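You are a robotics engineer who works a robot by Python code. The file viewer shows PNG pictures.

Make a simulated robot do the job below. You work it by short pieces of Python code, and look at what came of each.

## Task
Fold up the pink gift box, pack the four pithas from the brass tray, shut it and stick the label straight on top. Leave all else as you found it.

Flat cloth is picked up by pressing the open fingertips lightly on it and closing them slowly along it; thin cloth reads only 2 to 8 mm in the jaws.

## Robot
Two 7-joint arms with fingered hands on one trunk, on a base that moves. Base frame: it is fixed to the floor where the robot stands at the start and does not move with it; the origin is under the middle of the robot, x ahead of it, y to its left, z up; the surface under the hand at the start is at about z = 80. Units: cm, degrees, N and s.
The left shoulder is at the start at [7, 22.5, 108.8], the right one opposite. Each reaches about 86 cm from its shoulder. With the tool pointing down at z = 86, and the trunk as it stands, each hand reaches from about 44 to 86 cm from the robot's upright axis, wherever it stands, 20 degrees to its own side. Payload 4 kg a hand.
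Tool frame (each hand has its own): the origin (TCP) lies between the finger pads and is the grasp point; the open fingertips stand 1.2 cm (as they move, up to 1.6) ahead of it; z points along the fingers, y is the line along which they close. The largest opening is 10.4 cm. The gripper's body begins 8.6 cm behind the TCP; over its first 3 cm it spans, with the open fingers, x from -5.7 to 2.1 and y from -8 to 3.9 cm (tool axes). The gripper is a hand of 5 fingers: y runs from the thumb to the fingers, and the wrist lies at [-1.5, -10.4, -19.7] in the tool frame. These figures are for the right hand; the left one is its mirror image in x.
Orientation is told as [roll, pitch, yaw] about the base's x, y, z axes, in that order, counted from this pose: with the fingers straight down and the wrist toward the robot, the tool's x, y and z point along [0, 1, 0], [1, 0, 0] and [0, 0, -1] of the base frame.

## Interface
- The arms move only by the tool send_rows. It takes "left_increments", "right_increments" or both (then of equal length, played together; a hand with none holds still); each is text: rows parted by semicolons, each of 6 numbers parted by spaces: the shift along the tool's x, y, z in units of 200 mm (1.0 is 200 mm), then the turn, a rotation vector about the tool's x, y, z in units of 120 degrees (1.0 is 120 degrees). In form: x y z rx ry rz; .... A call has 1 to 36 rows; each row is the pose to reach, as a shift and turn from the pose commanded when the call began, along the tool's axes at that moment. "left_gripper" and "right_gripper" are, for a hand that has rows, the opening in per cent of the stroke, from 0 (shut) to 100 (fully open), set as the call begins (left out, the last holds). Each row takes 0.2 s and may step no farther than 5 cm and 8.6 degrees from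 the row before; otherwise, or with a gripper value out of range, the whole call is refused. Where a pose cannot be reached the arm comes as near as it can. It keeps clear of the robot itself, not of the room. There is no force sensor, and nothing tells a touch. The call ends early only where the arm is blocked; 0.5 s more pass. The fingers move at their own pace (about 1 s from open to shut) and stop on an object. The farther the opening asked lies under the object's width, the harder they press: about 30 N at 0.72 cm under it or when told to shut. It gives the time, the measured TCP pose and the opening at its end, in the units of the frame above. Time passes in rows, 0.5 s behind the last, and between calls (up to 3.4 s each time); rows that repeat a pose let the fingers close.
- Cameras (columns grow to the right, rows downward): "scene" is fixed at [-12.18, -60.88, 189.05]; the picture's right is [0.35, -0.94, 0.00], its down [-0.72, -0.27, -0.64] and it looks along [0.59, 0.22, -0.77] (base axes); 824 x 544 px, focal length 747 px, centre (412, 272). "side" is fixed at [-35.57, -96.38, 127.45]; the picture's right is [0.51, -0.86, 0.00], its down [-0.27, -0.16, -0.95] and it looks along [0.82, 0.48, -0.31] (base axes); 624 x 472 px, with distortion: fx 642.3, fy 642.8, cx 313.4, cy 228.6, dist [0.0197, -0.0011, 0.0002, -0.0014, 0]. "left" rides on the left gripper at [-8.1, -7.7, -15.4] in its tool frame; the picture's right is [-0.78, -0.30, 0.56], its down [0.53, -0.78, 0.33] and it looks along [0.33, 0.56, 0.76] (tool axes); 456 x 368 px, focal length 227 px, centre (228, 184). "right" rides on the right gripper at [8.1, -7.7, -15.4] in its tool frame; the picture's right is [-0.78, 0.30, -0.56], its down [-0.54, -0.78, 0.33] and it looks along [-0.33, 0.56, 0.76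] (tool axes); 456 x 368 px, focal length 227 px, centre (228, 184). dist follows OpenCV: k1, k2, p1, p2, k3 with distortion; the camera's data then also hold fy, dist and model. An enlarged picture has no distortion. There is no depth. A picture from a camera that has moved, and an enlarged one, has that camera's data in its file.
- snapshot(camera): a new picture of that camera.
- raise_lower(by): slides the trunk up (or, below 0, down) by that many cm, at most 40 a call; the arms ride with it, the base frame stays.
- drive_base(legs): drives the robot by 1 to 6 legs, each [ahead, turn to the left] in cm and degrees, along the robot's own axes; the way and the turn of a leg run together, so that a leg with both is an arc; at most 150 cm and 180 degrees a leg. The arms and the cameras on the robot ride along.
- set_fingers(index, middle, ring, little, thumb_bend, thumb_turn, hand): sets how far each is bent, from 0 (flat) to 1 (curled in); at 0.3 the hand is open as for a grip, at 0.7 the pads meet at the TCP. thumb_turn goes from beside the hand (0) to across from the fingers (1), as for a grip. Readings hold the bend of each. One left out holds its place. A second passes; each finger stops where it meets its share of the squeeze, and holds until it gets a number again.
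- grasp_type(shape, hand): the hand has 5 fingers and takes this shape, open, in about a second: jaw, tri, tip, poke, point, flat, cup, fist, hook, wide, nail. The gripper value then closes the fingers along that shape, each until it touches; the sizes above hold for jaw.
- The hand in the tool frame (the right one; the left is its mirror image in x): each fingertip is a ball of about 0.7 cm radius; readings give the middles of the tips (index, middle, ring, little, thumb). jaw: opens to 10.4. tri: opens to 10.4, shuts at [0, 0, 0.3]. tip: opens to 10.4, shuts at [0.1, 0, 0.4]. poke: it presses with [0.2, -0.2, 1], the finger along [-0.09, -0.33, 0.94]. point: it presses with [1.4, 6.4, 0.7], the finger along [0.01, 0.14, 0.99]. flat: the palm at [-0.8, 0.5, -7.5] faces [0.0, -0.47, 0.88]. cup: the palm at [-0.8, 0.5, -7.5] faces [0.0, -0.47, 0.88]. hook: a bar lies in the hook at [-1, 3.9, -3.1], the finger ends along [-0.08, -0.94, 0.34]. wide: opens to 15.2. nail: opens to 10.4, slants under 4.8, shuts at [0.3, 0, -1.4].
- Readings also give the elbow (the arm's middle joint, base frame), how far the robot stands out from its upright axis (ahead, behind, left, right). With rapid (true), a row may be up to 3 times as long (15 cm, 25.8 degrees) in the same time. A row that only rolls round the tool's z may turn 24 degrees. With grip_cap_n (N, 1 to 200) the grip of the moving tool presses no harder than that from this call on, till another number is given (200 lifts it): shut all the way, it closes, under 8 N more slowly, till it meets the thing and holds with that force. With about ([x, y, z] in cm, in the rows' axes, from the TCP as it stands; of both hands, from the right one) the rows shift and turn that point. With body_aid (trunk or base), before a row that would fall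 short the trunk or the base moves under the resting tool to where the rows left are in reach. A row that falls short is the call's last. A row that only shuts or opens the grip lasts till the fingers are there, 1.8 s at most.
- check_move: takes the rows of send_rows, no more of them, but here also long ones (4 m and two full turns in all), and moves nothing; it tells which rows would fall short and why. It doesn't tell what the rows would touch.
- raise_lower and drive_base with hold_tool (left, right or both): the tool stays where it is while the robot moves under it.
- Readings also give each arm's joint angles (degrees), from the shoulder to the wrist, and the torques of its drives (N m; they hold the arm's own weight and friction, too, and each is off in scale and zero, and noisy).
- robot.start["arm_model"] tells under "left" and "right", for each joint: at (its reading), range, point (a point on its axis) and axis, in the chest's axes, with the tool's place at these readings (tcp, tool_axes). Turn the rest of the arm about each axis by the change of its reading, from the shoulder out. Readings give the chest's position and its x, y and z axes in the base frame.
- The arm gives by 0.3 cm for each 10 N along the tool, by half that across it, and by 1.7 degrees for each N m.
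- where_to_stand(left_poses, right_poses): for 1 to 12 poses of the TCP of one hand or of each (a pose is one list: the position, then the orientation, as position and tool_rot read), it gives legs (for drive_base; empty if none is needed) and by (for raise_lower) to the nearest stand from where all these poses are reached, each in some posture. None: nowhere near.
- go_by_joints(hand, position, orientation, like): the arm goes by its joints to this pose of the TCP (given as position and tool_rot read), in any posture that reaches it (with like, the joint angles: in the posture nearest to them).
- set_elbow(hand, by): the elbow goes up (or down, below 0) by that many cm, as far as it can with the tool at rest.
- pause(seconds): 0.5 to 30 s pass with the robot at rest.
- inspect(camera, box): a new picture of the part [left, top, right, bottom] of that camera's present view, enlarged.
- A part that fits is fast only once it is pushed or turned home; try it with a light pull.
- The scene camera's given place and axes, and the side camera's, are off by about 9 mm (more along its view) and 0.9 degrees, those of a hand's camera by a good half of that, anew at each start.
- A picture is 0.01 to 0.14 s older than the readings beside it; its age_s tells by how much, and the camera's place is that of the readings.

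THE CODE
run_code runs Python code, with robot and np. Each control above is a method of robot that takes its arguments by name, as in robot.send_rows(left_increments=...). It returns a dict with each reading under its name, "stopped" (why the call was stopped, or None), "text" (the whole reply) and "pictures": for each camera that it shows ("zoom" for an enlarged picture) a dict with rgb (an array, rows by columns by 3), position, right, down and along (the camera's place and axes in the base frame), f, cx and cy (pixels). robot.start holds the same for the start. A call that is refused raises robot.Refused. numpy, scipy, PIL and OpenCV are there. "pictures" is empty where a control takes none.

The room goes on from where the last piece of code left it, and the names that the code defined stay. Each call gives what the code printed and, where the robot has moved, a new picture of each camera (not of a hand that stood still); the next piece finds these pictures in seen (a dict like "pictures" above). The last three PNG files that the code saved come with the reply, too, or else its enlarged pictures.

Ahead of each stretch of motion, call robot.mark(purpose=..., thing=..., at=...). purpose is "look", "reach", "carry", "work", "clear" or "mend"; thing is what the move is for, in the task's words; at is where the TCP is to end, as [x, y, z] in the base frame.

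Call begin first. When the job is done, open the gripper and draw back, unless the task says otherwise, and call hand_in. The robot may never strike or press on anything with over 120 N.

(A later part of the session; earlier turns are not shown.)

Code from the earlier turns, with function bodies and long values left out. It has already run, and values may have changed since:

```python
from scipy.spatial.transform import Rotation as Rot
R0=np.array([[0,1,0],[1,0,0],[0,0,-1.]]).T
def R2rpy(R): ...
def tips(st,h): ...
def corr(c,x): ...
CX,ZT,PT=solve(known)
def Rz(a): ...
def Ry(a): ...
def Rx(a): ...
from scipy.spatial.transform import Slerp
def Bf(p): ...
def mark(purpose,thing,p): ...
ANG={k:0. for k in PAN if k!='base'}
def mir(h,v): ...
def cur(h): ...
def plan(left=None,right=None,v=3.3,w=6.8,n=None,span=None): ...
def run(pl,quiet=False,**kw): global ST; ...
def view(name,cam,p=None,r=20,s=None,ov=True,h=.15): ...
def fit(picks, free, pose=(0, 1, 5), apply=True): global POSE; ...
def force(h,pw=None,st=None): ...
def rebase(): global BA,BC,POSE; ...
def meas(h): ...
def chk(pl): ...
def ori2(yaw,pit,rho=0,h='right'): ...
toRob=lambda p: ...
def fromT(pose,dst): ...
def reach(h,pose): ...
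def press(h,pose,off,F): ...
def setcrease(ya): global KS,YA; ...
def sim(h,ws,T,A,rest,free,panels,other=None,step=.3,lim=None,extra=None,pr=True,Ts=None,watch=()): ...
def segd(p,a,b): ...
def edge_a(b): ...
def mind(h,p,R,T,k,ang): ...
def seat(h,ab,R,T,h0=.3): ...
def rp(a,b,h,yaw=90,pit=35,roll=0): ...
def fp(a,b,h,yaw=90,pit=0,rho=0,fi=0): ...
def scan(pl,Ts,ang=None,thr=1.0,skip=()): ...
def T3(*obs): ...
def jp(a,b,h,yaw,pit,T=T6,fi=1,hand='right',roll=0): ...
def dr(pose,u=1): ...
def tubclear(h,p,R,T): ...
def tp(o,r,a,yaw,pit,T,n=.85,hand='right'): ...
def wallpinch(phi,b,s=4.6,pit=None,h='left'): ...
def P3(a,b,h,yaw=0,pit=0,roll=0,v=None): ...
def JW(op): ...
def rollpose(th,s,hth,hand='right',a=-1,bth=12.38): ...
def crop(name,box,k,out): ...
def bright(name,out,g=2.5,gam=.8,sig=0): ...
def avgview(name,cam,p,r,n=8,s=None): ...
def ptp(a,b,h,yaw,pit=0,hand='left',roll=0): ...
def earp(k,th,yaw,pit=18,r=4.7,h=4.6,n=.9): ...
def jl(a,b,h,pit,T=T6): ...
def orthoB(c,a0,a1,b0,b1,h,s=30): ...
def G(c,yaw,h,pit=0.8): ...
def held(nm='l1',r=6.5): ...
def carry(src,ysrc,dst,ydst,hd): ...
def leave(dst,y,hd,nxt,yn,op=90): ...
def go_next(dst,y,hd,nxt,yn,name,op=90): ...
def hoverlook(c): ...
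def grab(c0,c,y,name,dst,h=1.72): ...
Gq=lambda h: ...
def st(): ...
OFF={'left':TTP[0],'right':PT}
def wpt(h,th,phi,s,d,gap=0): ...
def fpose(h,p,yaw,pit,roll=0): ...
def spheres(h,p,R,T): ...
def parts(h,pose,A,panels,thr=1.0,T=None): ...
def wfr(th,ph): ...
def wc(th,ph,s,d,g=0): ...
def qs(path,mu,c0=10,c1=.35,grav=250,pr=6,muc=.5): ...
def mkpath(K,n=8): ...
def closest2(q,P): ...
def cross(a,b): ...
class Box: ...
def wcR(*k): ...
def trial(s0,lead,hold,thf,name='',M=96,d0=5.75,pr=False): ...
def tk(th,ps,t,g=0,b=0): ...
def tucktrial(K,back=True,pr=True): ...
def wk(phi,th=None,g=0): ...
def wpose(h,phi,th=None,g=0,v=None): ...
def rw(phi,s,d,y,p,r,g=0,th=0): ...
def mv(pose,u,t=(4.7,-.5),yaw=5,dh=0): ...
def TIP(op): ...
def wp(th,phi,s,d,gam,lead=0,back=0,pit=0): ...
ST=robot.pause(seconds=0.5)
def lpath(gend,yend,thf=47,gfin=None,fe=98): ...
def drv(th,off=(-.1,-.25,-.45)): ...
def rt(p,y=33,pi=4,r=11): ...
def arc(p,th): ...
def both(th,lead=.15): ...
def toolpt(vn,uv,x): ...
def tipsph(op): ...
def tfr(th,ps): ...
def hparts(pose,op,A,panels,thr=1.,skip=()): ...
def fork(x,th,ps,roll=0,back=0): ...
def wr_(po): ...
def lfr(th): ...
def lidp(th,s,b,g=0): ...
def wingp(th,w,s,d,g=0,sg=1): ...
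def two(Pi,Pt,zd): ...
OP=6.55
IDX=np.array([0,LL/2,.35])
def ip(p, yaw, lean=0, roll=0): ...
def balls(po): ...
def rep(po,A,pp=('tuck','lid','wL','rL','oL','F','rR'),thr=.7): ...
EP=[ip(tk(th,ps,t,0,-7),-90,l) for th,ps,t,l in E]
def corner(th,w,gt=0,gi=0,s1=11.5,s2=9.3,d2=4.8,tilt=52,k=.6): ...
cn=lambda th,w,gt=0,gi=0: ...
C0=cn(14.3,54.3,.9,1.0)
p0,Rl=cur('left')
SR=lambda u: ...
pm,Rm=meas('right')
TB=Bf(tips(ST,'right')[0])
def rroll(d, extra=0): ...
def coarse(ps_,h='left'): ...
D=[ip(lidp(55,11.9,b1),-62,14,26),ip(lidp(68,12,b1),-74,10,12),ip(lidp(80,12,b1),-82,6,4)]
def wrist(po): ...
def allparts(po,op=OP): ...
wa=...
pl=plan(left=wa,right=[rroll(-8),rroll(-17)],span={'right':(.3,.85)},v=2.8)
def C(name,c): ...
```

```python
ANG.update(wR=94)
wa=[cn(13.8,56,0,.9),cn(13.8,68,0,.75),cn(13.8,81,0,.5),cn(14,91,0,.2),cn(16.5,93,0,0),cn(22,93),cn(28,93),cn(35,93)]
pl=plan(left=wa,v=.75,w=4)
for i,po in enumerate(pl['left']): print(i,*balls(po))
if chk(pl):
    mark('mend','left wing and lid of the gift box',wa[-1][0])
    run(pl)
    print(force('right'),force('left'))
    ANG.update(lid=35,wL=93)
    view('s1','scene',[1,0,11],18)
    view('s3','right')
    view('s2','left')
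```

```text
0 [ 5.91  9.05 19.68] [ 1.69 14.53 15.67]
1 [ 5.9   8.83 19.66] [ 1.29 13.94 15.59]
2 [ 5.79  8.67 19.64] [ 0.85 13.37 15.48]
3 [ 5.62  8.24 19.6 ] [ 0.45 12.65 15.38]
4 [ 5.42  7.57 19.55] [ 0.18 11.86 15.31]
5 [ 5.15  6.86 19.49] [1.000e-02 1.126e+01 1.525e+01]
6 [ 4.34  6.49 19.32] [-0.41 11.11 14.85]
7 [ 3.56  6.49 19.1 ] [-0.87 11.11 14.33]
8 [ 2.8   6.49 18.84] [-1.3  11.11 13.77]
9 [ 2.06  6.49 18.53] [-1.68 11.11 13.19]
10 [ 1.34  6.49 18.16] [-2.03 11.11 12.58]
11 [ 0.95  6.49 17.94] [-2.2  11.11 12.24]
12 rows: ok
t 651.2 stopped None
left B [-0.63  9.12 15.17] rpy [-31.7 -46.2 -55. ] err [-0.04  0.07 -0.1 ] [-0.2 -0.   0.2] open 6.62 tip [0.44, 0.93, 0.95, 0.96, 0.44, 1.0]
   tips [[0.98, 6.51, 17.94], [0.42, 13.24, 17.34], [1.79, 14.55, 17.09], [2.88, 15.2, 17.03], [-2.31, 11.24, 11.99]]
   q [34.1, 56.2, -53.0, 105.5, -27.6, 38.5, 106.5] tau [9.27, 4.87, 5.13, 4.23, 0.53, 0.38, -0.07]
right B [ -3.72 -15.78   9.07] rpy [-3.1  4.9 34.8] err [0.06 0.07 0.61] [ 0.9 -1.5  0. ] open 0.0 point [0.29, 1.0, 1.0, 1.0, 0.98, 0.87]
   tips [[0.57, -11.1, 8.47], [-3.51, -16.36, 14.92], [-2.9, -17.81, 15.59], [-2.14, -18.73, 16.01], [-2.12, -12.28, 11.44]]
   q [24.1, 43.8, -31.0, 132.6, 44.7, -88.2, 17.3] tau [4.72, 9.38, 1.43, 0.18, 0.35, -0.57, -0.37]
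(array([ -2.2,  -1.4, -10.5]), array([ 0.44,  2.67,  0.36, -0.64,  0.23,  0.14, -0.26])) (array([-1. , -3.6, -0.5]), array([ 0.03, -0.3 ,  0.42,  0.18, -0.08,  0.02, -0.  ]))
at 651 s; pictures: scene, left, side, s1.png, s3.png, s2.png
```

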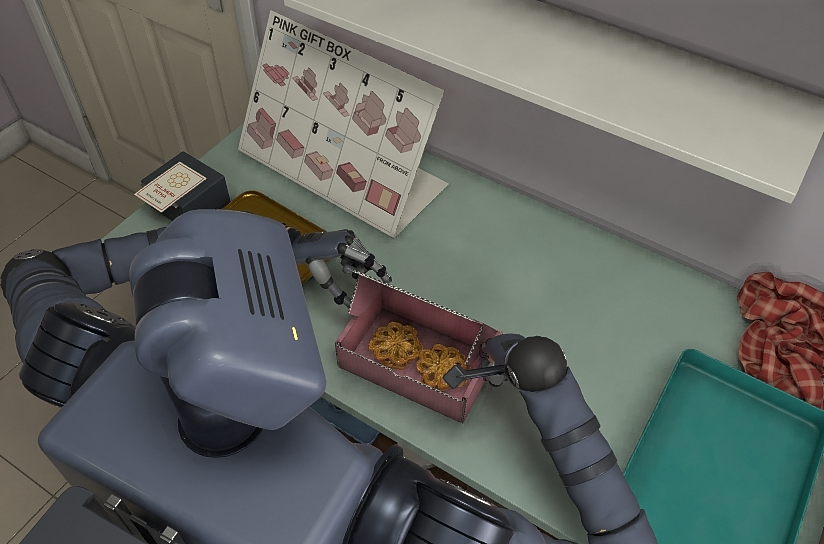

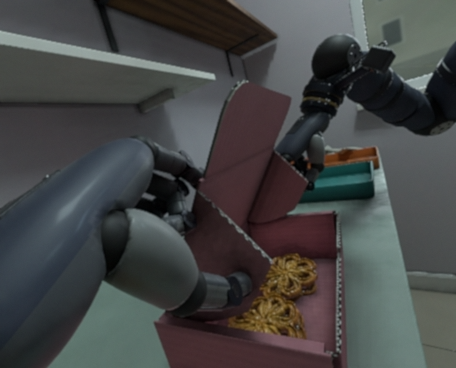

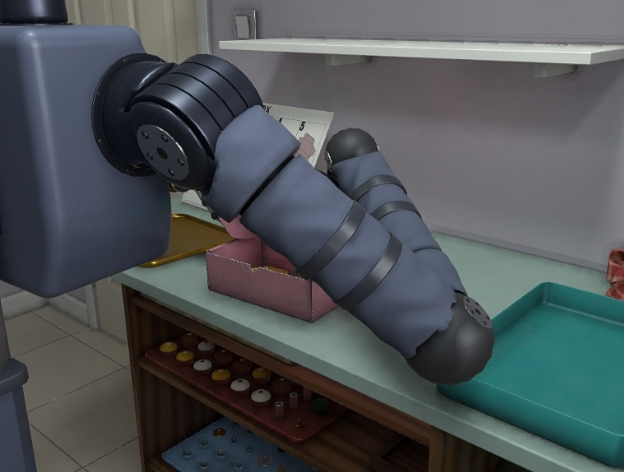

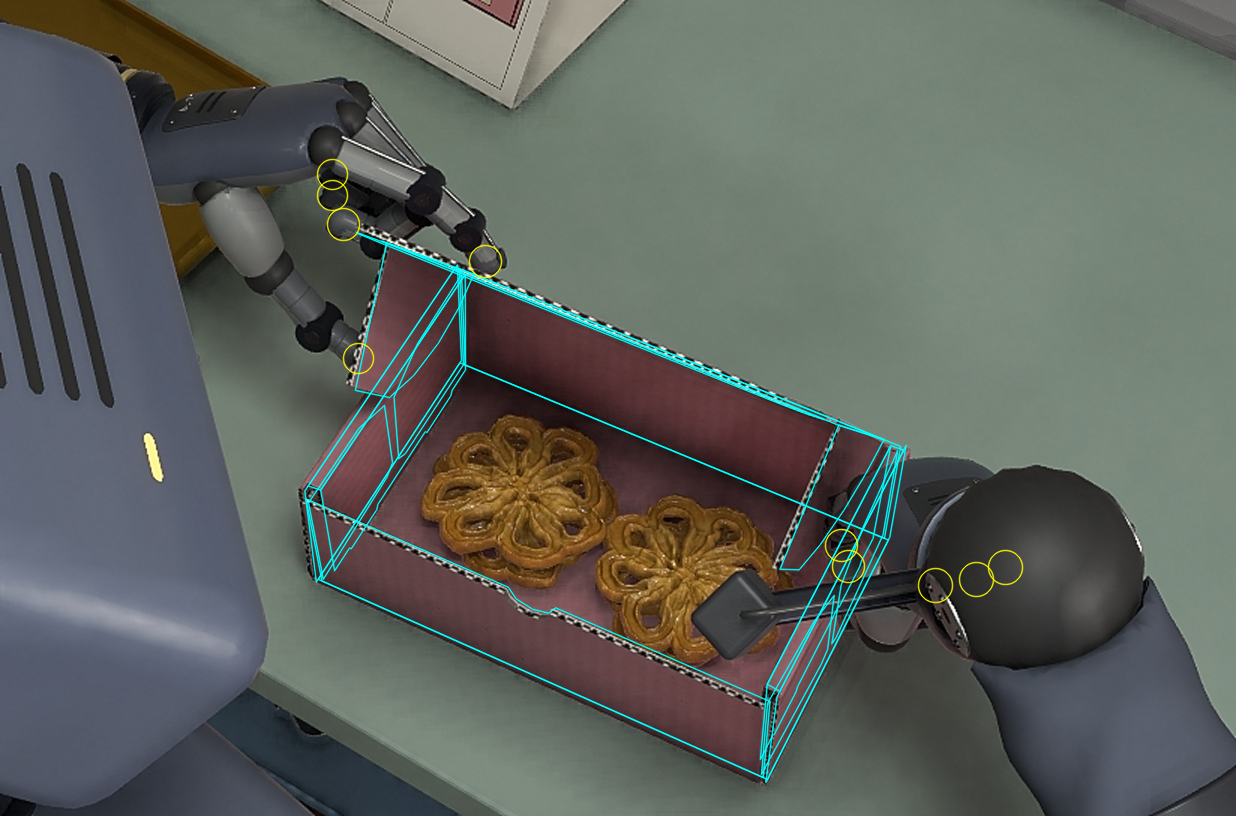

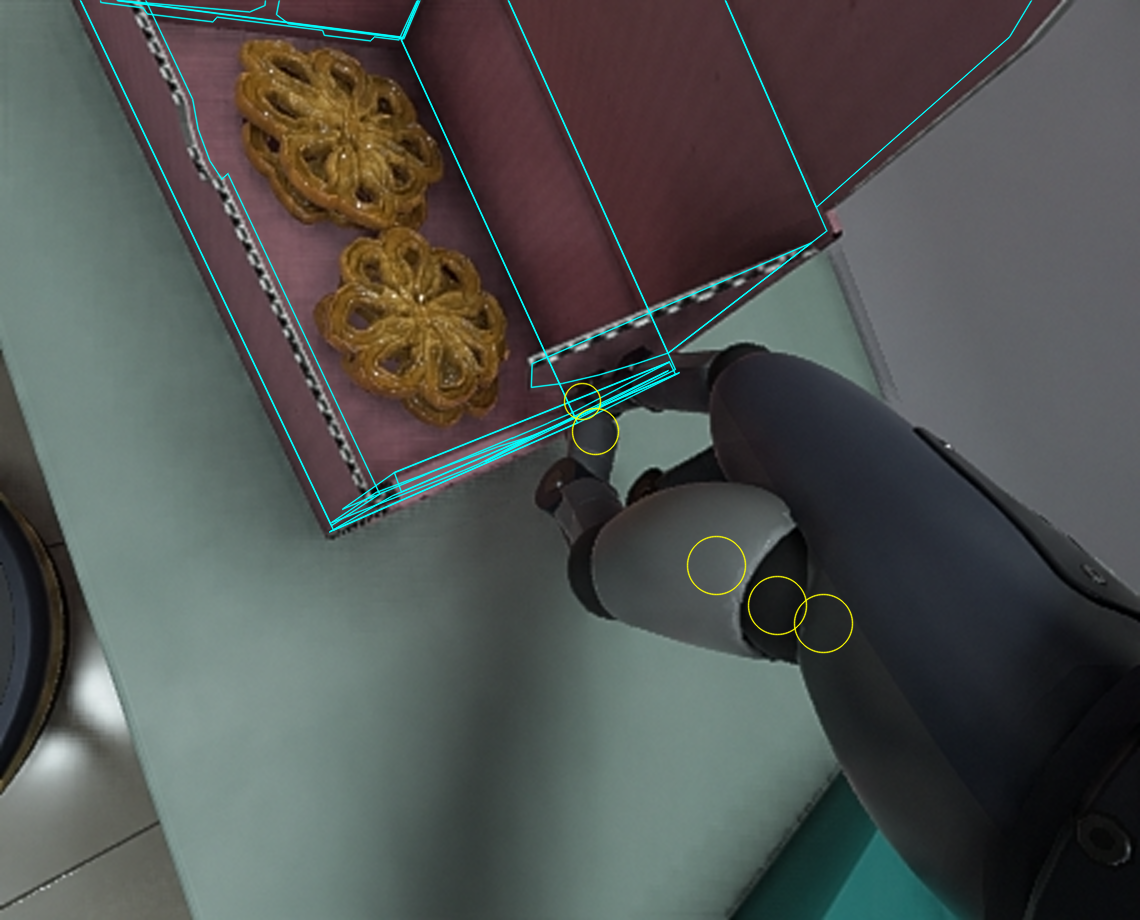

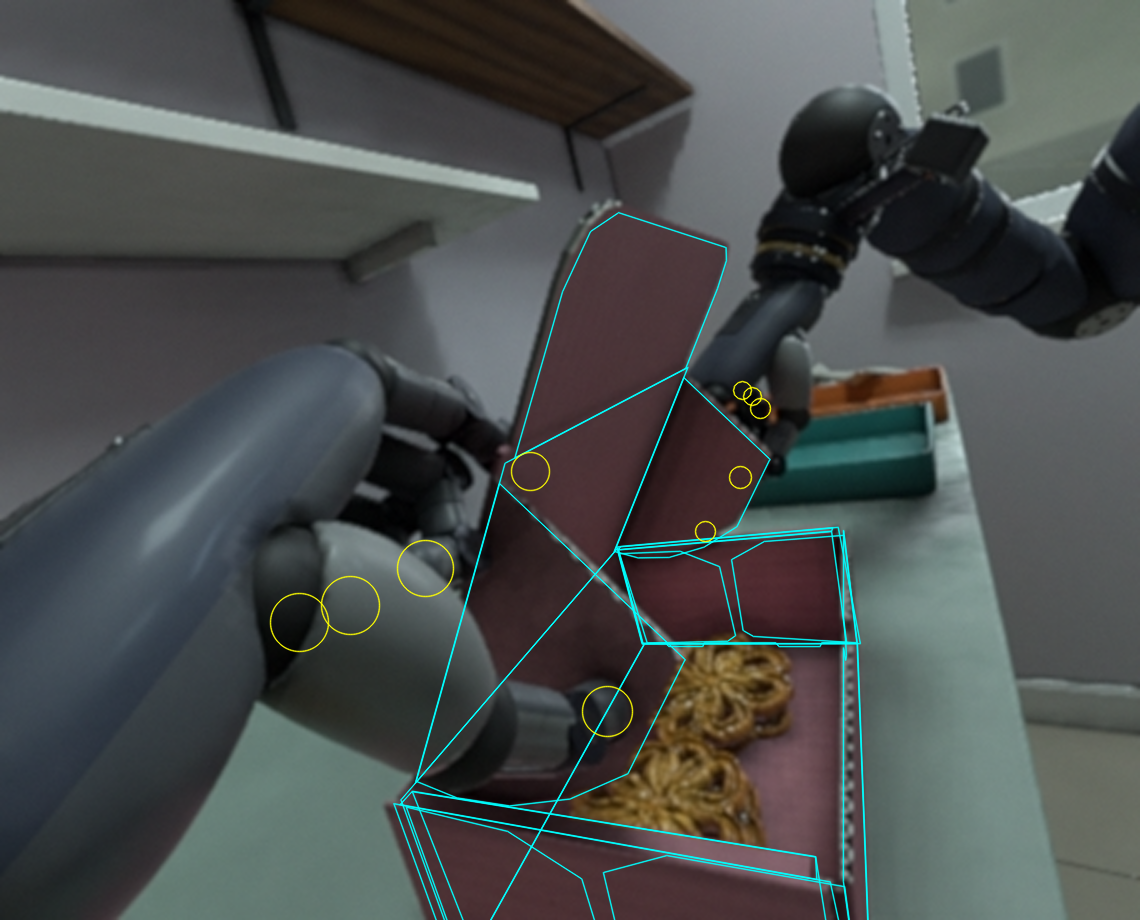

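```python
def rollsb(seq,s0,b0):
    # seq: (panel angle c, hand R); returns the no-slip contact (s,b) for each
    out=[(s0,b0)]
    for (c0,Ra),(c1,Rb) in zip(seq[:-1],seq[1:]):
        w=Rot.from_matrix(Rb@Ra.T).as_rotvec()-np.array([0,-np.radians(c1-c0),0]);_,S,N=lfr((c0+c1)/2);v=.7*np.cross(w,N)
        out.append((out[-1][0]+v@S,out[-1][1]+v[1]))
    return out
Rh=lambda yaw,lean,roll:Rx(-roll)@Ry(-lean)@Rz(yaw)@R0
cA=cn(46,93);print(np.round(R2rpy(cA[1])),balls(cA))
seq=[(46,cA[1]),(55,Rh(-66,16,36)),(68,Rh(-74,11,20)),(82,Rh(-80,6,5))]
sb=rollsb(seq,11.8,balls(cA)[0][1]);print(np.round(sb,2))
Dp=[(lidp(c_,s_,b_)-R_@IDX,R_) for (c_,R_),(s_,b_) in list(zip(seq,sb))[1:]]
Sl=[ip(lidp(79,13.4,3.2),-85,4,-6),ip(lidp(78,16.6,-2.4),-89,4,-7),ip(lidp(81,19.1,-6.4),-90,4,-3),ip(lidp(85,19.5,-7),-90,5,-.6)]
for po,th in zip([cA]+Dp+Sl,[46,55,68,82,79,78,81,85]): rep(po,{'lid':th,'wL':89.5,'wR':89},thr=.9)
def rpose(d,F=(0,0,-7.5)):
    Q=Rx(d);tip=TB+[0,-.7*np.radians(d),0];return press('right',(tip+Q@(pm-TB),Q@Rm),OFF['right'],F)
for d in (-17,0,16):
    a_,b_=rroll(d),rpose(d);o_=mir('right',OFF['right']);print(d,(a_[0]+a_[1]@o_).round(2),(b_[0]+b_[1]@o_).round(2),Rot.from_matrix(b_[1]@a_[1].T).as_rotvec(degrees=True).round(2))
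```

```text
[-22. -51. -66.] (array([-0.87,  6.49, 16.6 ]), array([-2.87, 11.11, 10.4 ]))
[[11.8   6.49]
 [11.77  6.48]
 [11.6   6.24]
 [11.38  6.03]]
   {'lid': 46, 'wL': 89.5, 'wR': 89} [-0.87  6.49 16.6 ] [-2.87 11.11 10.4 ] rpy [-22. -51. -66.] reach 42.7 {'lid:index': 0.82, 'lid:index_tip': -0.04, 'lid:middle': 0.39, 'wL:thumb_tip': -0.27, 'wL:middle': 0.41} [-2. 31. 17.]
   {'lid': 55, 'wL': 89.5, 'wR': 89} [-2.12  6.48 15.27] [-5.27 11.91 10.31] rpy [ -3. -39. -60.] reach 31.3 {'tuck:middle': 0.61, 'lid:index': 0.9, 'lid:index_tip': -0.01, 'lid:middle': 0.27, 'wL:thumb_tip': 0.55, 'wL:middle': 0.39} [-12.  28.  22.]
   {'lid': 68, 'wL': 89.5, 'wR': 89} [-3.41  6.24 12.95] [-5.58 13.34 10.01] rpy [  5. -22. -73.] reach 31.1 {'lid:index_tip': -0.01} [-10.  26.  26.]
   {'lid': 82, 'wL': 89.5, 'wR': 89} [-4.13  6.03 10.25] [-5.51 13.86  9.5 ] rpy [  5.  -6. -80.] reach 32.5 {'lid:index_tip': -0.01} [-7. 22. 29.]
   {'lid': 79, 'wL': 89.5, 'wR': 89} [-5.96  3.2  11.21] [-6.66 11.11 12.07] rpy [  5.   6. -85.] reach 32.8 {'tuck:index_tip': 0.07, 'lid:index_tip': -0.01} [-7. 15. 33.]
   {'lid': 78, 'wL': 89.5, 'wR': 89} [-9.03 -2.4  12.1 ] [-9.18  5.52 13.15] rpy [  4.   7. -89.] reach 32.9 {'tuck:index_tip': -0.01} [-9.  9. 34.]
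   {'lid': 81, 'wL': 89.5, 'wR': 89} [-11.7   -6.4   11.65] [-11.71   1.57  12.15] rpy [  4.   3. -90.] reach 32.2 {'tuck:index_tip': -0.02, 'tuck:thumb_tip': 0.49} [-12.   7.  32.]
   {'lid': 85, 'wL': 89.5, 'wR': 89} [-12.32  -7.    10.37] [-12.33   0.99  10.53] rpy [  5.   1. -90.] reach 31.6 {'tuck:index_tip': -0.02, 'tuck:thumb_tip': 0.17} [-13.   7.  31.]
-17 [  0.54 -11.11   7.69] [  0.43 -11.31   7.88] [ 0.14  0.15 -0.16]
0 [  0.56 -11.28   7.69] [  0.48 -11.56   7.7 ] [-0.3   0.14 -0.15]
16 [  0.58 -11.43   7.69] [  0.54 -11.7    7.53] [-0.61  0.14 -0.15]
at 651 s; pictures: none, as the robot has not moved
```

```python
o_=OFF['right'];_a,_b=rroll(-17),rpose(-17)
def rr2(d,F=(0,0,-7.5)):
    p_,R_=rpose(d,F);R2=_a[1]@_b[1].T@R_;tip=p_+R_@o_+(_a[0]+_a[1]@o_)-(_b[0]+_b[1]@o_);return (tip-R2@o_,R2)
sl=Slerp([0,1],Rot.from_matrix([cA[1],Rh(-80,6,5)]))
seq=[(46,cA[1]),(54,SR(.3)),(67,SR(.66)),(82,SR(1))];sb=rollsb(seq,11.8,balls(cA)[0][1])
Dp=[(lidp(c_,s_,b_)-R_@IDX,R_) for (c_,R_),(s_,b_) in list(zip(seq,sb))[1:]]
wa=[cn(41,93),cA]+Dp+Sl
pl=plan(left=wa,right=[rr2(-6),rr2(5),rr2(16)],v=1.7,w=5.5,span={'right':(.05,.36)})
for i,(po,pr_) in enumerate(zip(pl['left'],pl['right'])):
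    I_,T_=balls(po);r_=np.hypot(I_[0]-7.03,I_[2]-7.82);th=np.degrees(np.arctan2(7.03-I_[0],I_[2]-7.82)+np.arcsin(.85/r_))
    print(i,round(th,1),round(r_,1),I_,T_,{k:v for k,v in hparts(po,OP,{'lid':th,'wL':89.5},['lid','tuck','wL','rL','oL'],.5).items() if 'index_tip' not in k},'R',np.round(R2rpy(pr_[1]))[0])
chk(pl)
```

```text
0 38.6 11.8 [ 0.34  6.49 17.55] [-2.45 11.11 11.66] {'lid:middle': 0.35, 'wL:thumb_tip': -0.26, 'wL:middle': 0.36} R -3.0
1 45.4 11.8 [-0.73  6.49 16.67] [-2.84 11.11 10.5 ] {'lid:middle': 0.4, 'wL:thumb_tip': -0.27, 'wL:middle': 0.42} R -1.0
2 48.8 11.8 [-1.26  6.36 16.2 ] [-3.17 11.45 10.35] {'wL:thumb_tip': 0.08} R 3.0
3 51.3 11.8 [-1.62  6.36 15.83] [-3.43 11.97 10.43] {} R 7.0
4 54.1 11.8 [-1.98  6.35 15.39] [-3.7  12.43 10.5 ] {} R 11.0
5 57.6 11.7 [-2.4   6.3  14.82] [-4.03 12.81 10.48] {} R 15.0
6 61.5 11.7 [-2.83  6.26 14.14] [-4.39 13.14 10.4 ] {} R 19.0
7 65.6 11.7 [-3.22  6.2  13.41] [-4.72 13.39 10.28] {} R 24.0
8 70.1 11.6 [-3.53  6.1  12.54] [-4.99 13.55 10.07] {} R 24.0
9 75.7 11.4 [-3.78  6.02 11.46] [-5.2  13.68  9.66] {} R 24.0
10 80.5 11.4 [-4.04  5.98 10.54] [-5.44 13.76  9.43] {} R 24.0
11 82.2 11.8 [-4.5   5.76 10.25] [-5.76 13.64  9.82] {} R 24.0
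12 80.1 12.6 [-5.25  4.49 10.82] [-6.21 12.41 11.09] {} R 24.0
13 78.9 13.5 [-6.06  3.03 11.26] [-6.74 10.94 12.13] {} R 24.0
14 78.0 14.4 [-6.81  1.62 11.62] [-7.34  9.53 12.53] {} R 24.0
15 77.6 15.2 [-7.6  0.1 11.9] [-7.99  8.02 12.87] {} R 24.0
16 77.6 16.0 [-8.44 -1.42 12.08] [-8.69  6.5  13.09] {} R 24.0
17 78.1 16.9 [-9.32 -2.89 12.12] [-9.45  5.04 13.1 ] {} R 24.0
18 79.0 17.8 [-10.3   -4.48  12.06] [-10.38   3.48  12.86] {} R 24.0
19 80.2 18.7 [-11.26  -5.87  11.84] [-11.29   2.1   12.44] {} R 24.0
20 82.4 19.3 [-12.    -6.72  11.23] [-12.01   1.26  11.58] {'tuck:thumb_tip': 0.34} R 24.0
21 85.0 19.5 [-12.32  -7.    10.37] [-12.33   0.99  10.53] {'tuck:thumb_tip': 0.16} R 24.0
22 rows: ok
at 651 s; pictures: scene, side
```

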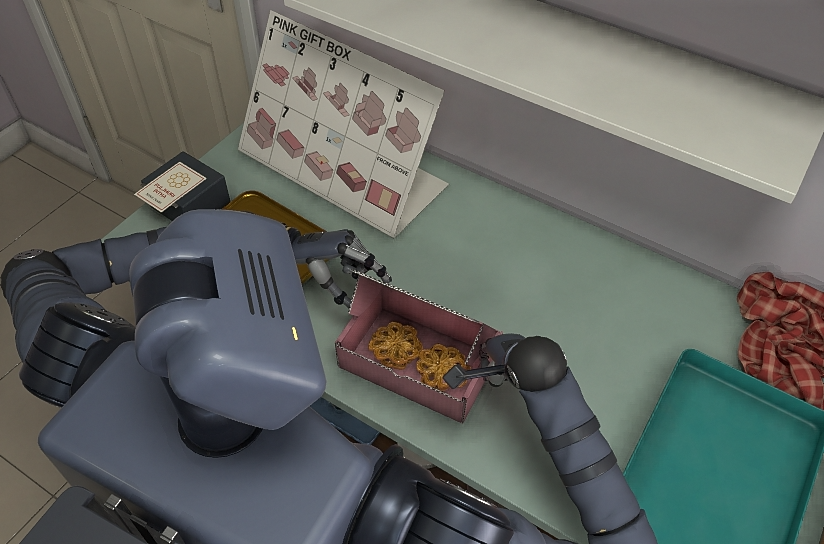

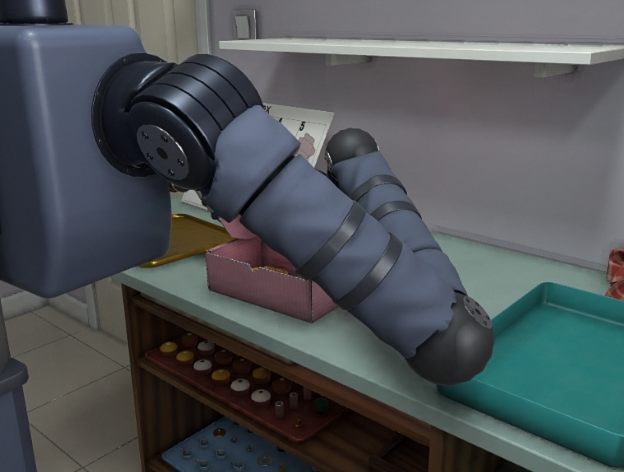

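```python
pl=plan(left=[cn(41,93),cA,Dp[0],Dp[1]],right=[rr2(-6),rr2(5),rr2(16)],v=1.2,w=4.5,span={'right':(.15,.95)})
if chk(pl):
    mark('work','lid of the gift box',Dp[1][0])
    run(pl)
    print(force('right'),force('left'))
    ANG.update(lid=67,wL=89,wR=89)
    view('s1','scene',[-1,0,9],18)
    view('s3','right')
    view('s2','left')
```

```text
11 rows: ok
t 653.9 stopped None
left B [-3.91  9.95 12.07] rpy [ -1.5 -22.3 -78.7] err [0.19 0.03 0.1 ] [-0.4 -0.2 -0.1] open 6.5 tip [0.43, 0.93, 0.95, 0.96, 0.44, 1.0]
   tips [[-3.14, 5.99, 13.42], [-3.3, 12.2, 16.24], [-1.86, 13.1, 16.83], [-0.78, 13.63, 17.5], [-4.65, 13.62, 10.21]]
   q [58.2, 62.7, -75.4, 120.8, -73.0, 33.5, 138.1] tau [8.25, 3.27, 4.69, 2.81, 0.35, -0.13, -0.11]
right B [ -3.68 -15.75   6.35] rpy [ 24.  -13.3  32.9] err [0.02 0.14 0.88] [ 1.1 -1.2 -0.2] open 0.0 point [0.28, 1.0, 1.0, 1.0, 0.98, 0.87]
   tips [[0.65, -11.3, 8.59], [-3.43, -19.38, 10.97], [-2.82, -20.96, 10.76], [-2.05, -21.95, 10.62], [-2.06, -14.06, 10.22]]
   q [-0.7, 49.4, -12.4, 121.7, 75.1, -51.8, -3.1] tau [2.48, 13.39, 1.57, -0.08, -0.46, -1.1, -0.38]
(array([-4.4, -4.5, -7.9]), array([ 0.97,  3.31, -0.53, -1.13,  0.18,  0.07, -0.  ])) (array([-2.2, -0.3, -2.1]), array([-0.28, -0.71,  0.42,  0.32, -0.03,  0.05, -0.09]))
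at 654 s; pictures: scene, right, left, side, s1.png, s3.png, s2.png
```

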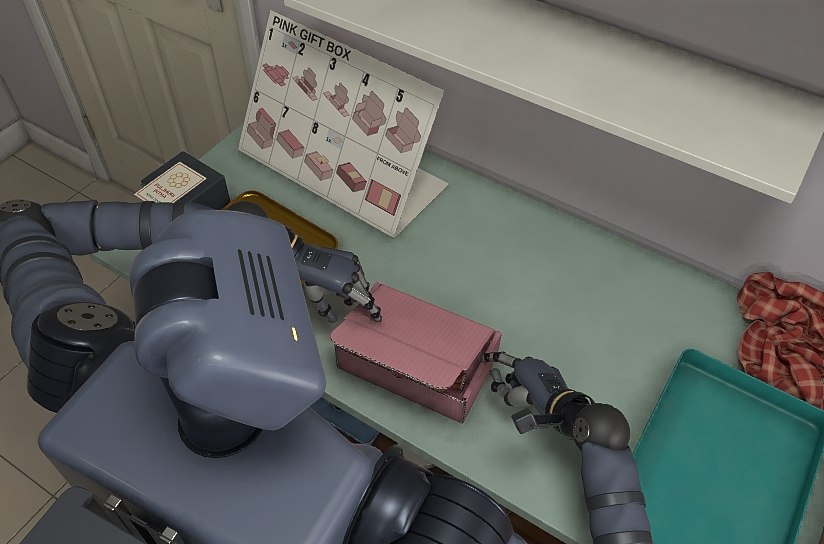

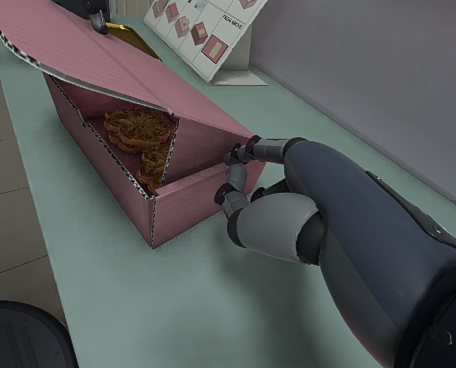

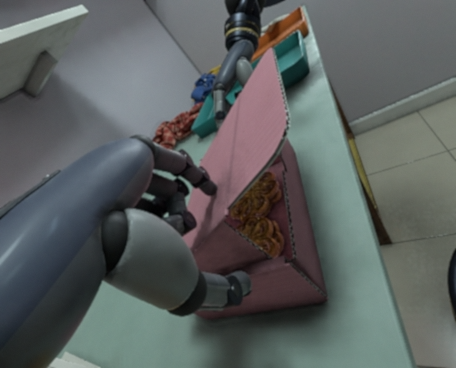

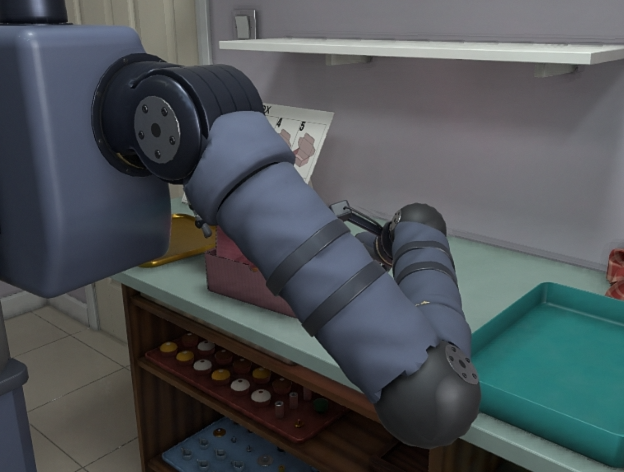

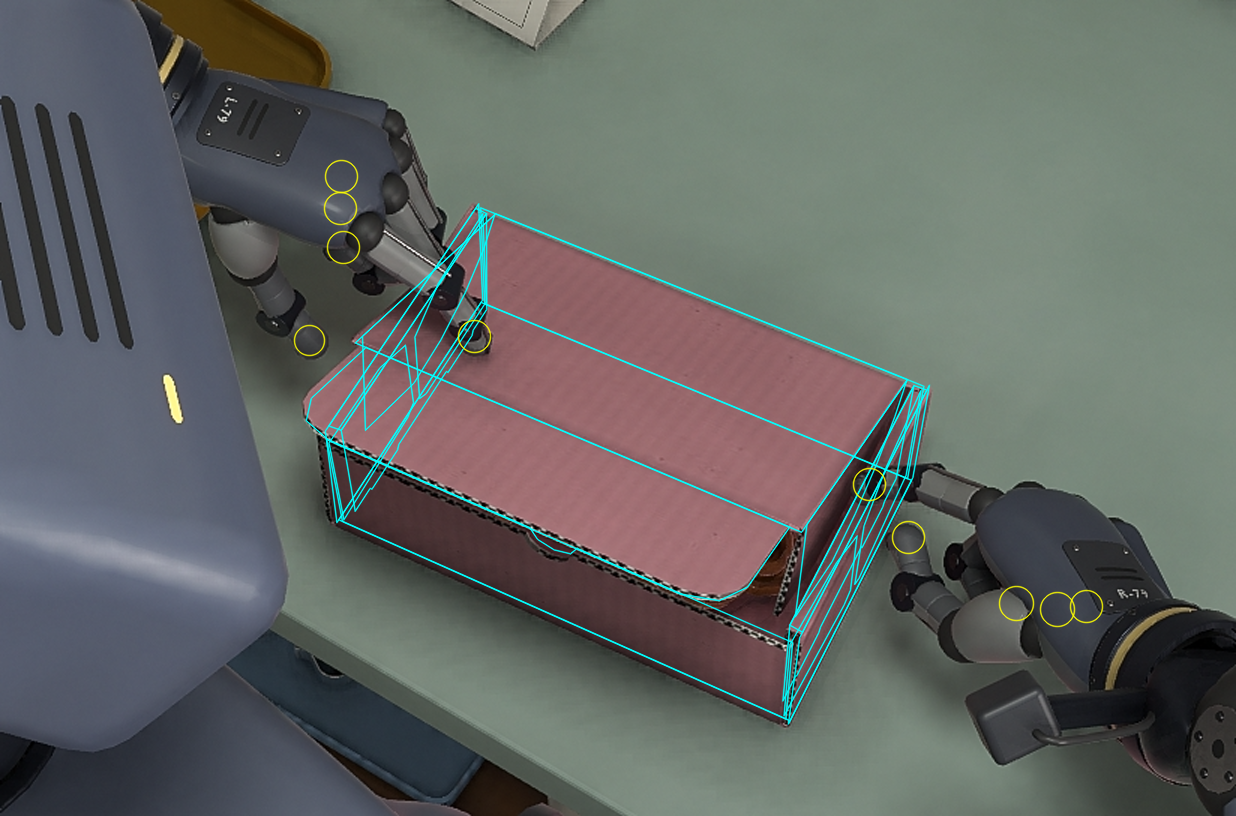

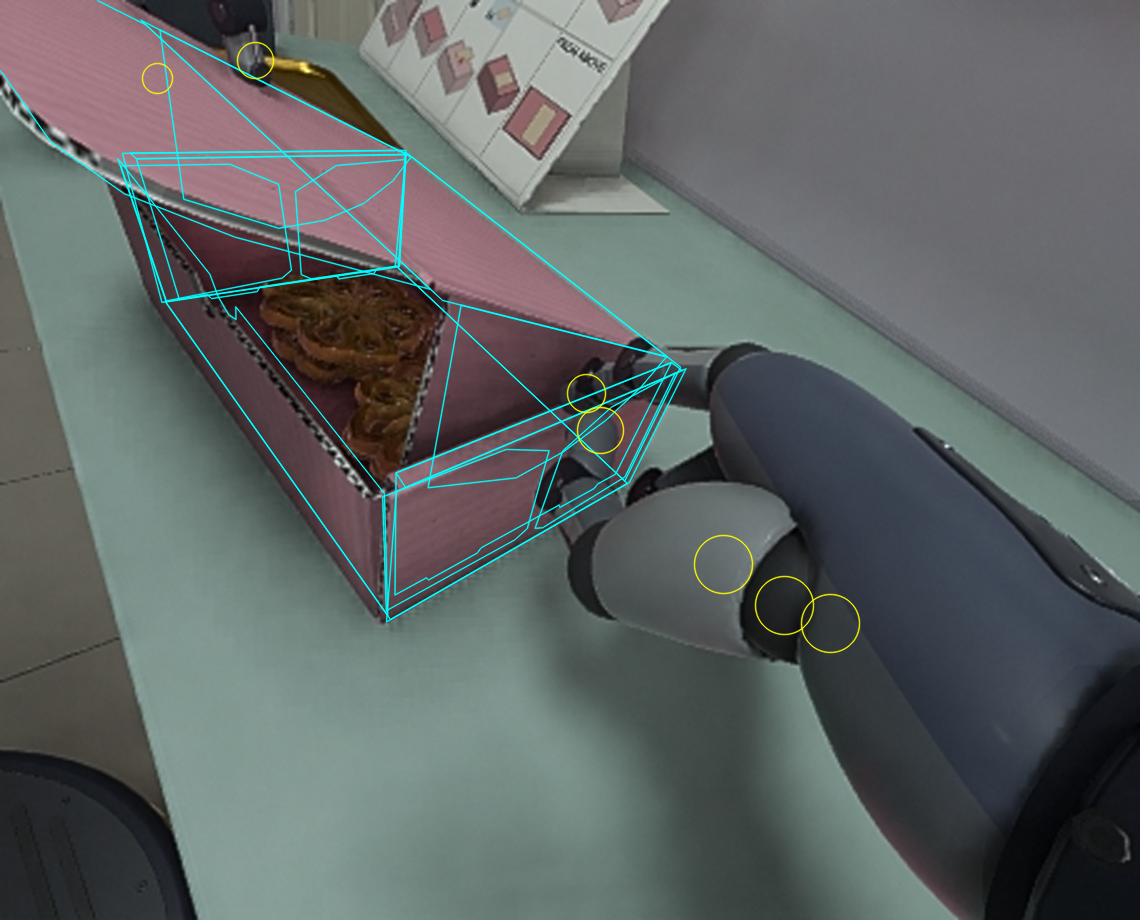

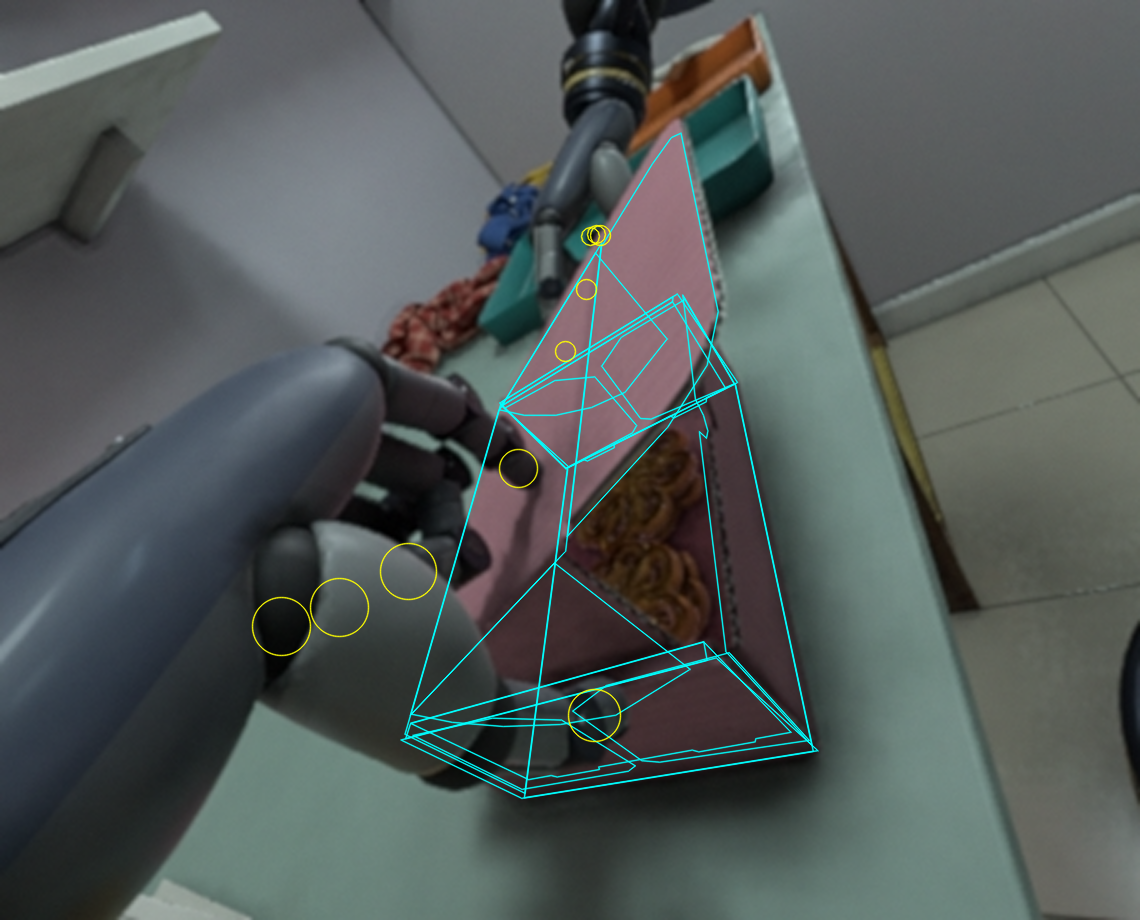

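```python
view('s1','scene',[-1,-10.5,8],8.5,ov=False)
view('s3','right',[-2,-11,8],8,ov=False)
view('s2','left',[-5,9,7],9,ov=False)
```

```text
at 654 s; pictures: s1.png, s3.png, s2.png
```

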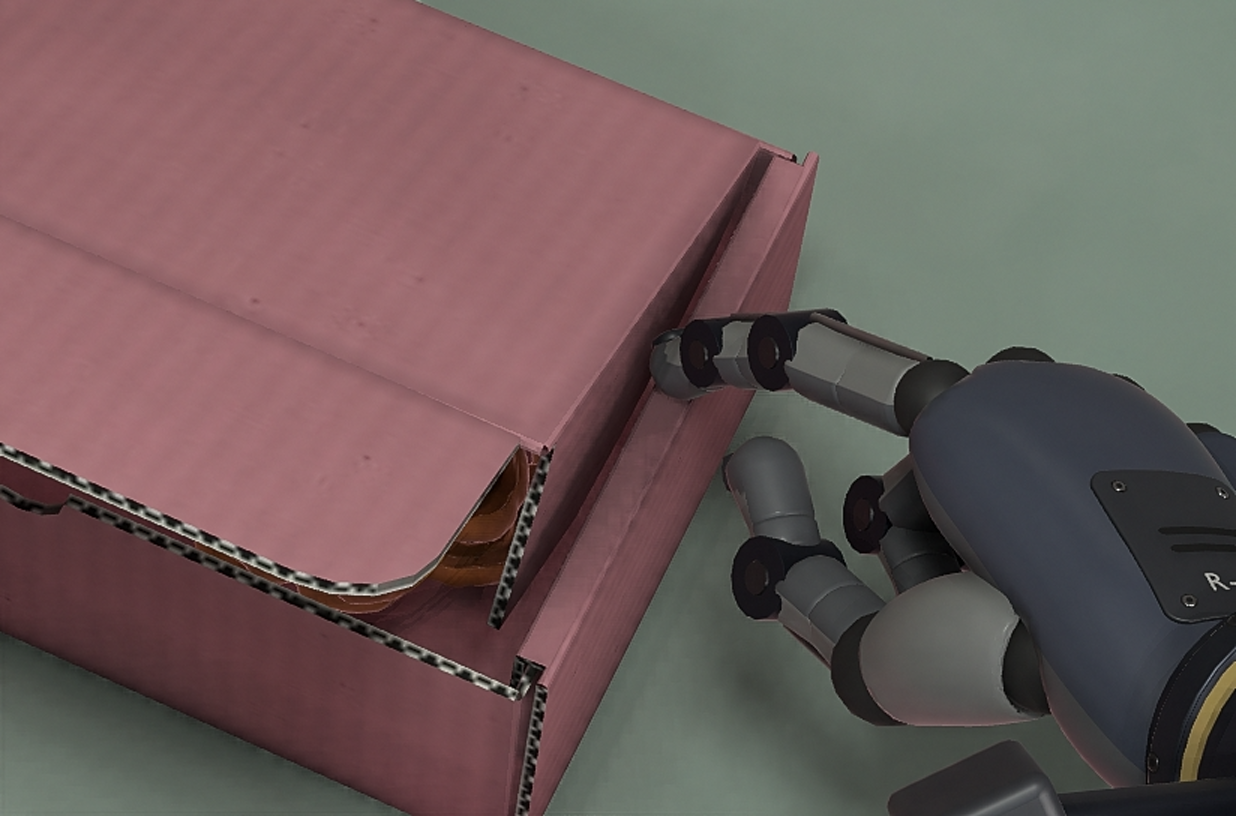

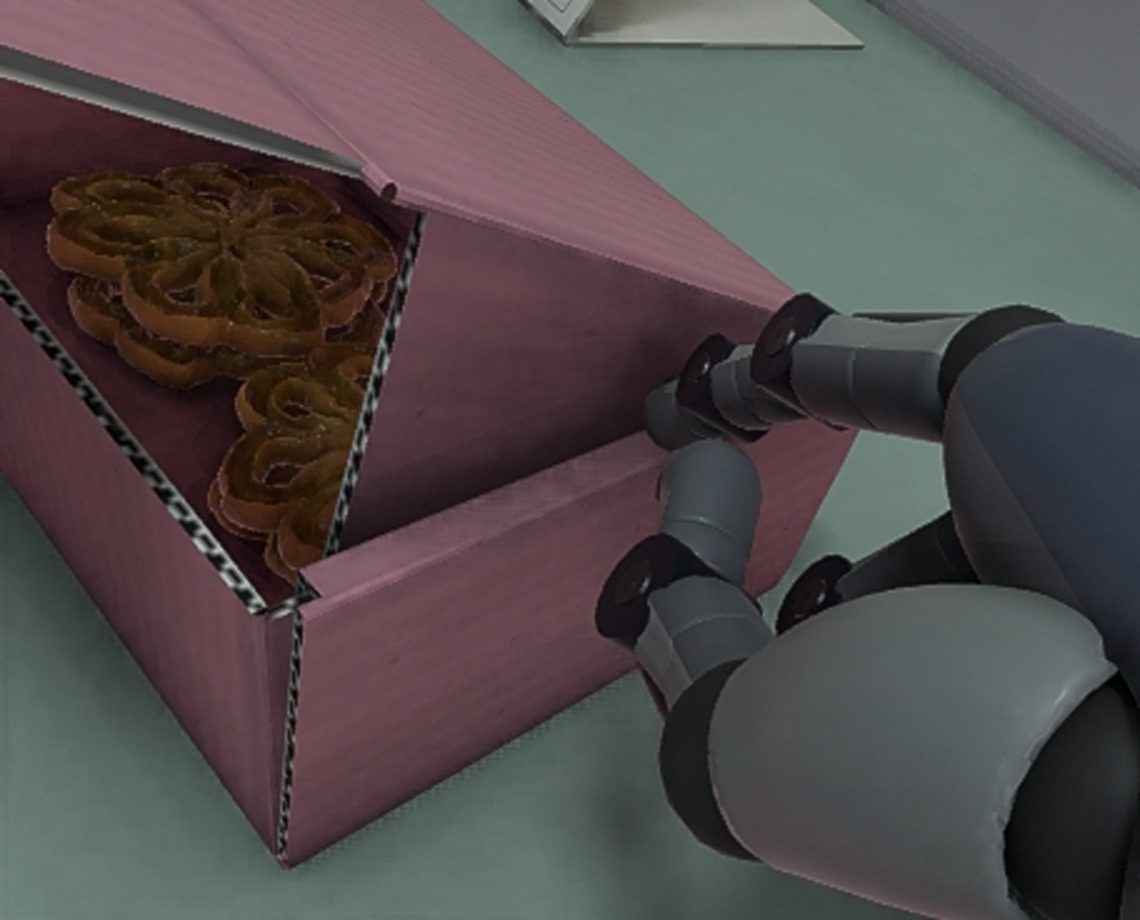

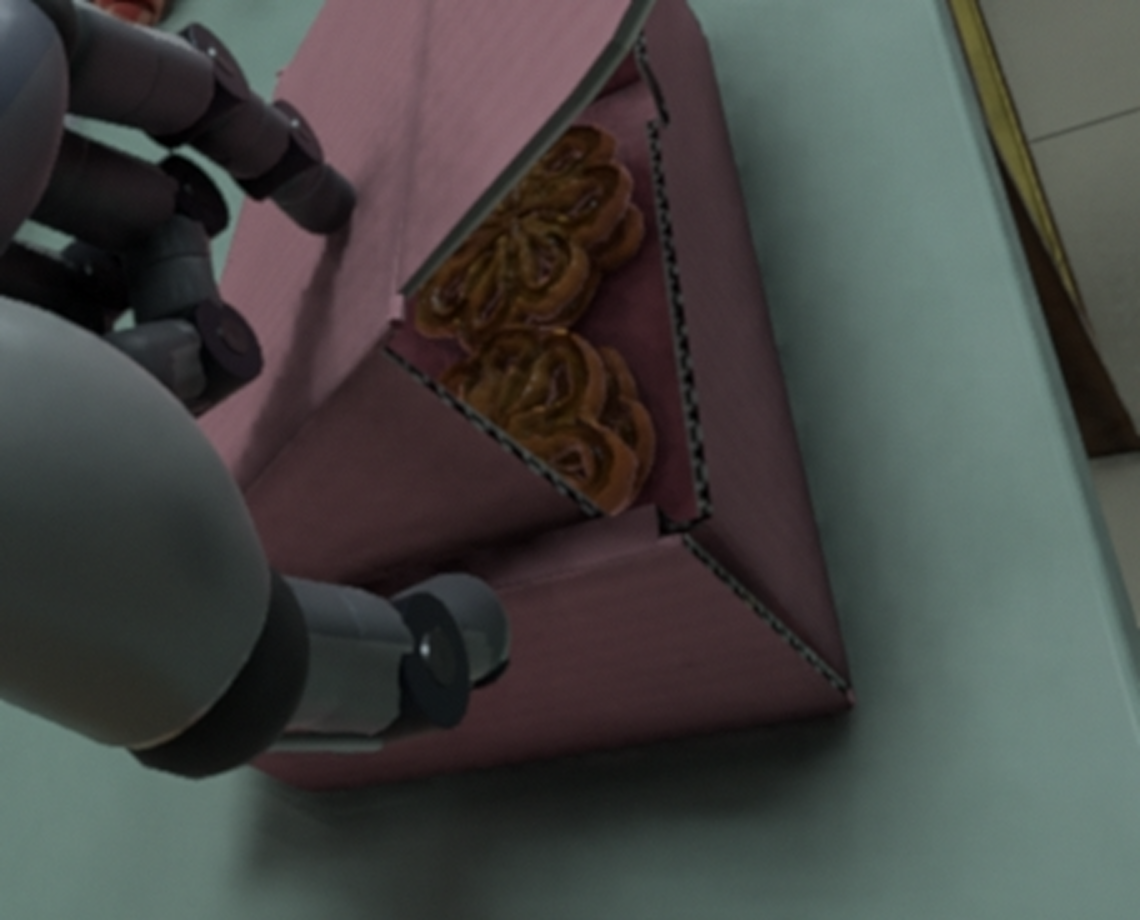

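```python
fit([('s1','oR',(7.2,-19.17,.15),(811,155)),('s1','F',(-14.57,-11.3,.15),(519,697)),('s1','oR',(-7.2,-19.17,.15),(541,688)),('s1','wR',(25.43,-17,.15),(497,626)),('s1','lid',(28.45,-10.5,.15),(545,448)),
 ('s3','base',(-7.18,-11.6,0),(285,868)),('s3','F',(-14.57,-11.3,.15),(262,610)),('s3','oR',(-7.2,-19.17,.15),(299,612)),('s3','lid',(28.45,-10.5,.15),(389,190)),
 ('s2','base',(-7.18,11.6,0),(852,703)),('s2','F',(-14.57,11.3,.15),(705,516)),('s2','oL',(-7.2,19.17,.15),(686,536)),('s2','lid',(28.45,10.5,.15),(397,323))],['lid','wR','F'])
print(Bf(tips(ST,'right')[0]).round(2),(cur('right')[0]+cur('right')[1]@o_).round(2))
```

```text
pose [-0.31 -0.01  0.    0.    0.   -0.07] {'lid': 65.5, 'wR': 94.8, 'F': 86.1} res [0.09 0.05 0.1  0.1  0.06 0.23 0.14 0.02 0.19 0.35 0.08 0.06 0.16]
[  0.65 -11.3    8.59] [  0.66 -11.5    7.34]
at 654 s; pictures: none, as the robot has not moved
```

```python
rebase()
pm,Rm=meas('right');pc,Rc=cur('right');TB=Bf(tips(ST,'right')[0]);print(TB.round(2))
r1=(pm+[0,-.24,-.12],Rm);r2=(pc+[0,-.24,0],Rc)
I_=Bf(tips(ST,'left')[0]);o,S,N=lfr(65.5);print(I_.round(2),(I_-o)@S,(I_-o)@N)
s0=(cur('left')[0]+cur('left')[1]@IDX-o)@S
R82=Rh(-80,6,5)
wa=[(lidp(82,s0-.2,6.03)-R82@IDX,R82)]+Sl
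pl=plan(left=wa,v=1.7,w=5.5)
n=len(pl['left']);pl['left']=[cur('left')]*3+pl['left'];pl['right']=[r1,r1,((r1[0]+r2[0])/2,Rc)]+[r2]*n
for po in pl['left'][3:]: print(*balls(po))
if chk(pl):
    mark('work','lid of the gift box',wa[-1][0])
    run(pl)
    print(force('right'),force('left'))
    ANG.update(lid=83,wL=89,wR=89,tuck=6)
    view('s1','scene',[-3,0,7],18)
    view('s3','right')
    view('s2','left')
```

```text
box [ 52.05 -38.04  79.79] -5.41
[  0.97 -11.29   8.59]
[-2.84  6.   13.42] 11.301394755109962 0.9991059590297974
[-3.08  6.13 12.3 ] [-4.55 13.56  9.76]
[-3.32  6.08 11.18] [-4.74 13.71  9.31]
[-3.67  6.04 10.48] [-5.07 13.82  9.3 ]
[-4.16  5.88 10.19] [-5.44 13.75  9.71]
[-5.06  4.63 10.76] [-6.04 12.55 10.97]
[-6.01  3.11 11.24] [-6.71 11.02 12.1 ]
[-6.81  1.69 11.6 ] [-7.35  9.6  12.51]
[-7.6   0.16 11.89] [-8.    8.09 12.86]
[-8.42 -1.37 12.07] [-8.67  6.56 13.08]
[-9.29 -2.85 12.12] [-9.42  5.08 13.11]
[-10.27  -4.44  12.07] [-10.36   3.51  12.86]
[-11.25  -5.85  11.84] [-11.28   2.11  12.44]
[-12.    -6.72  11.24] [-12.01   1.26  11.58]
[-12.32  -7.    10.37] [-12.33   0.99  10.53]
17 rows: ok
t 657.8 stopped None
left B [-12.31  -3.11  10.79] rpy [  5.    0.4 -90.3] err [ 0.04 -0.1   0.04] [-0.2  0.  -0.3] open 7.01 tip [0.44, 0.93, 0.95, 0.96, 0.45, 1.0]
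   tips [[-12.26, -7.08, 10.25], [-11.81, -2.8, 15.53], [-10.31, -2.48, 16.48], [-9.24, -2.46, 17.34], [-12.26, 0.95, 10.49]]
   q [37.8, 18.7, -54.3, 128.6, -126.1, 89.0, 170.3] tau [9.78, -1.12, 3.4, 3.69, -0.02, -0.72, -0.06]
right B [ -3.38 -16.11   6.25] rpy [ 23.8 -13.8  32.9] err [-0.01  0.01  0.78] [ 1.2 -1.7 -0.3] open 0.0 point [0.29, 1.0, 1.0, 1.0, 0.98, 0.87]
   tips [[0.92, -11.84, 8.3], [-3.19, -19.75, 10.87], [-2.57, -21.33, 10.66], [-1.8, -22.32, 10.52], [-1.8, -14.43, 10.14]]
   q [-1.4, 49.9, -11.7, 121.8, 75.7, -51.2, -3.7] tau [3.19, 12.12, 1.09, 0.58, -0.26, -0.83, -0.24]
(array([-3.3, -1.5, -8.2]), array([ 1.51,  2.9 , -0.56, -1.02,  0.12,  0.04,  0.07])) (array([-0.3,  0.4,  0.2]), array([-0.51, -0.63, -0.28,  0.52, -0.05,  0.02, -0.04]))
at 658 s; pictures: scene, right, left, side, s1.png, s3.png, s2.png
```

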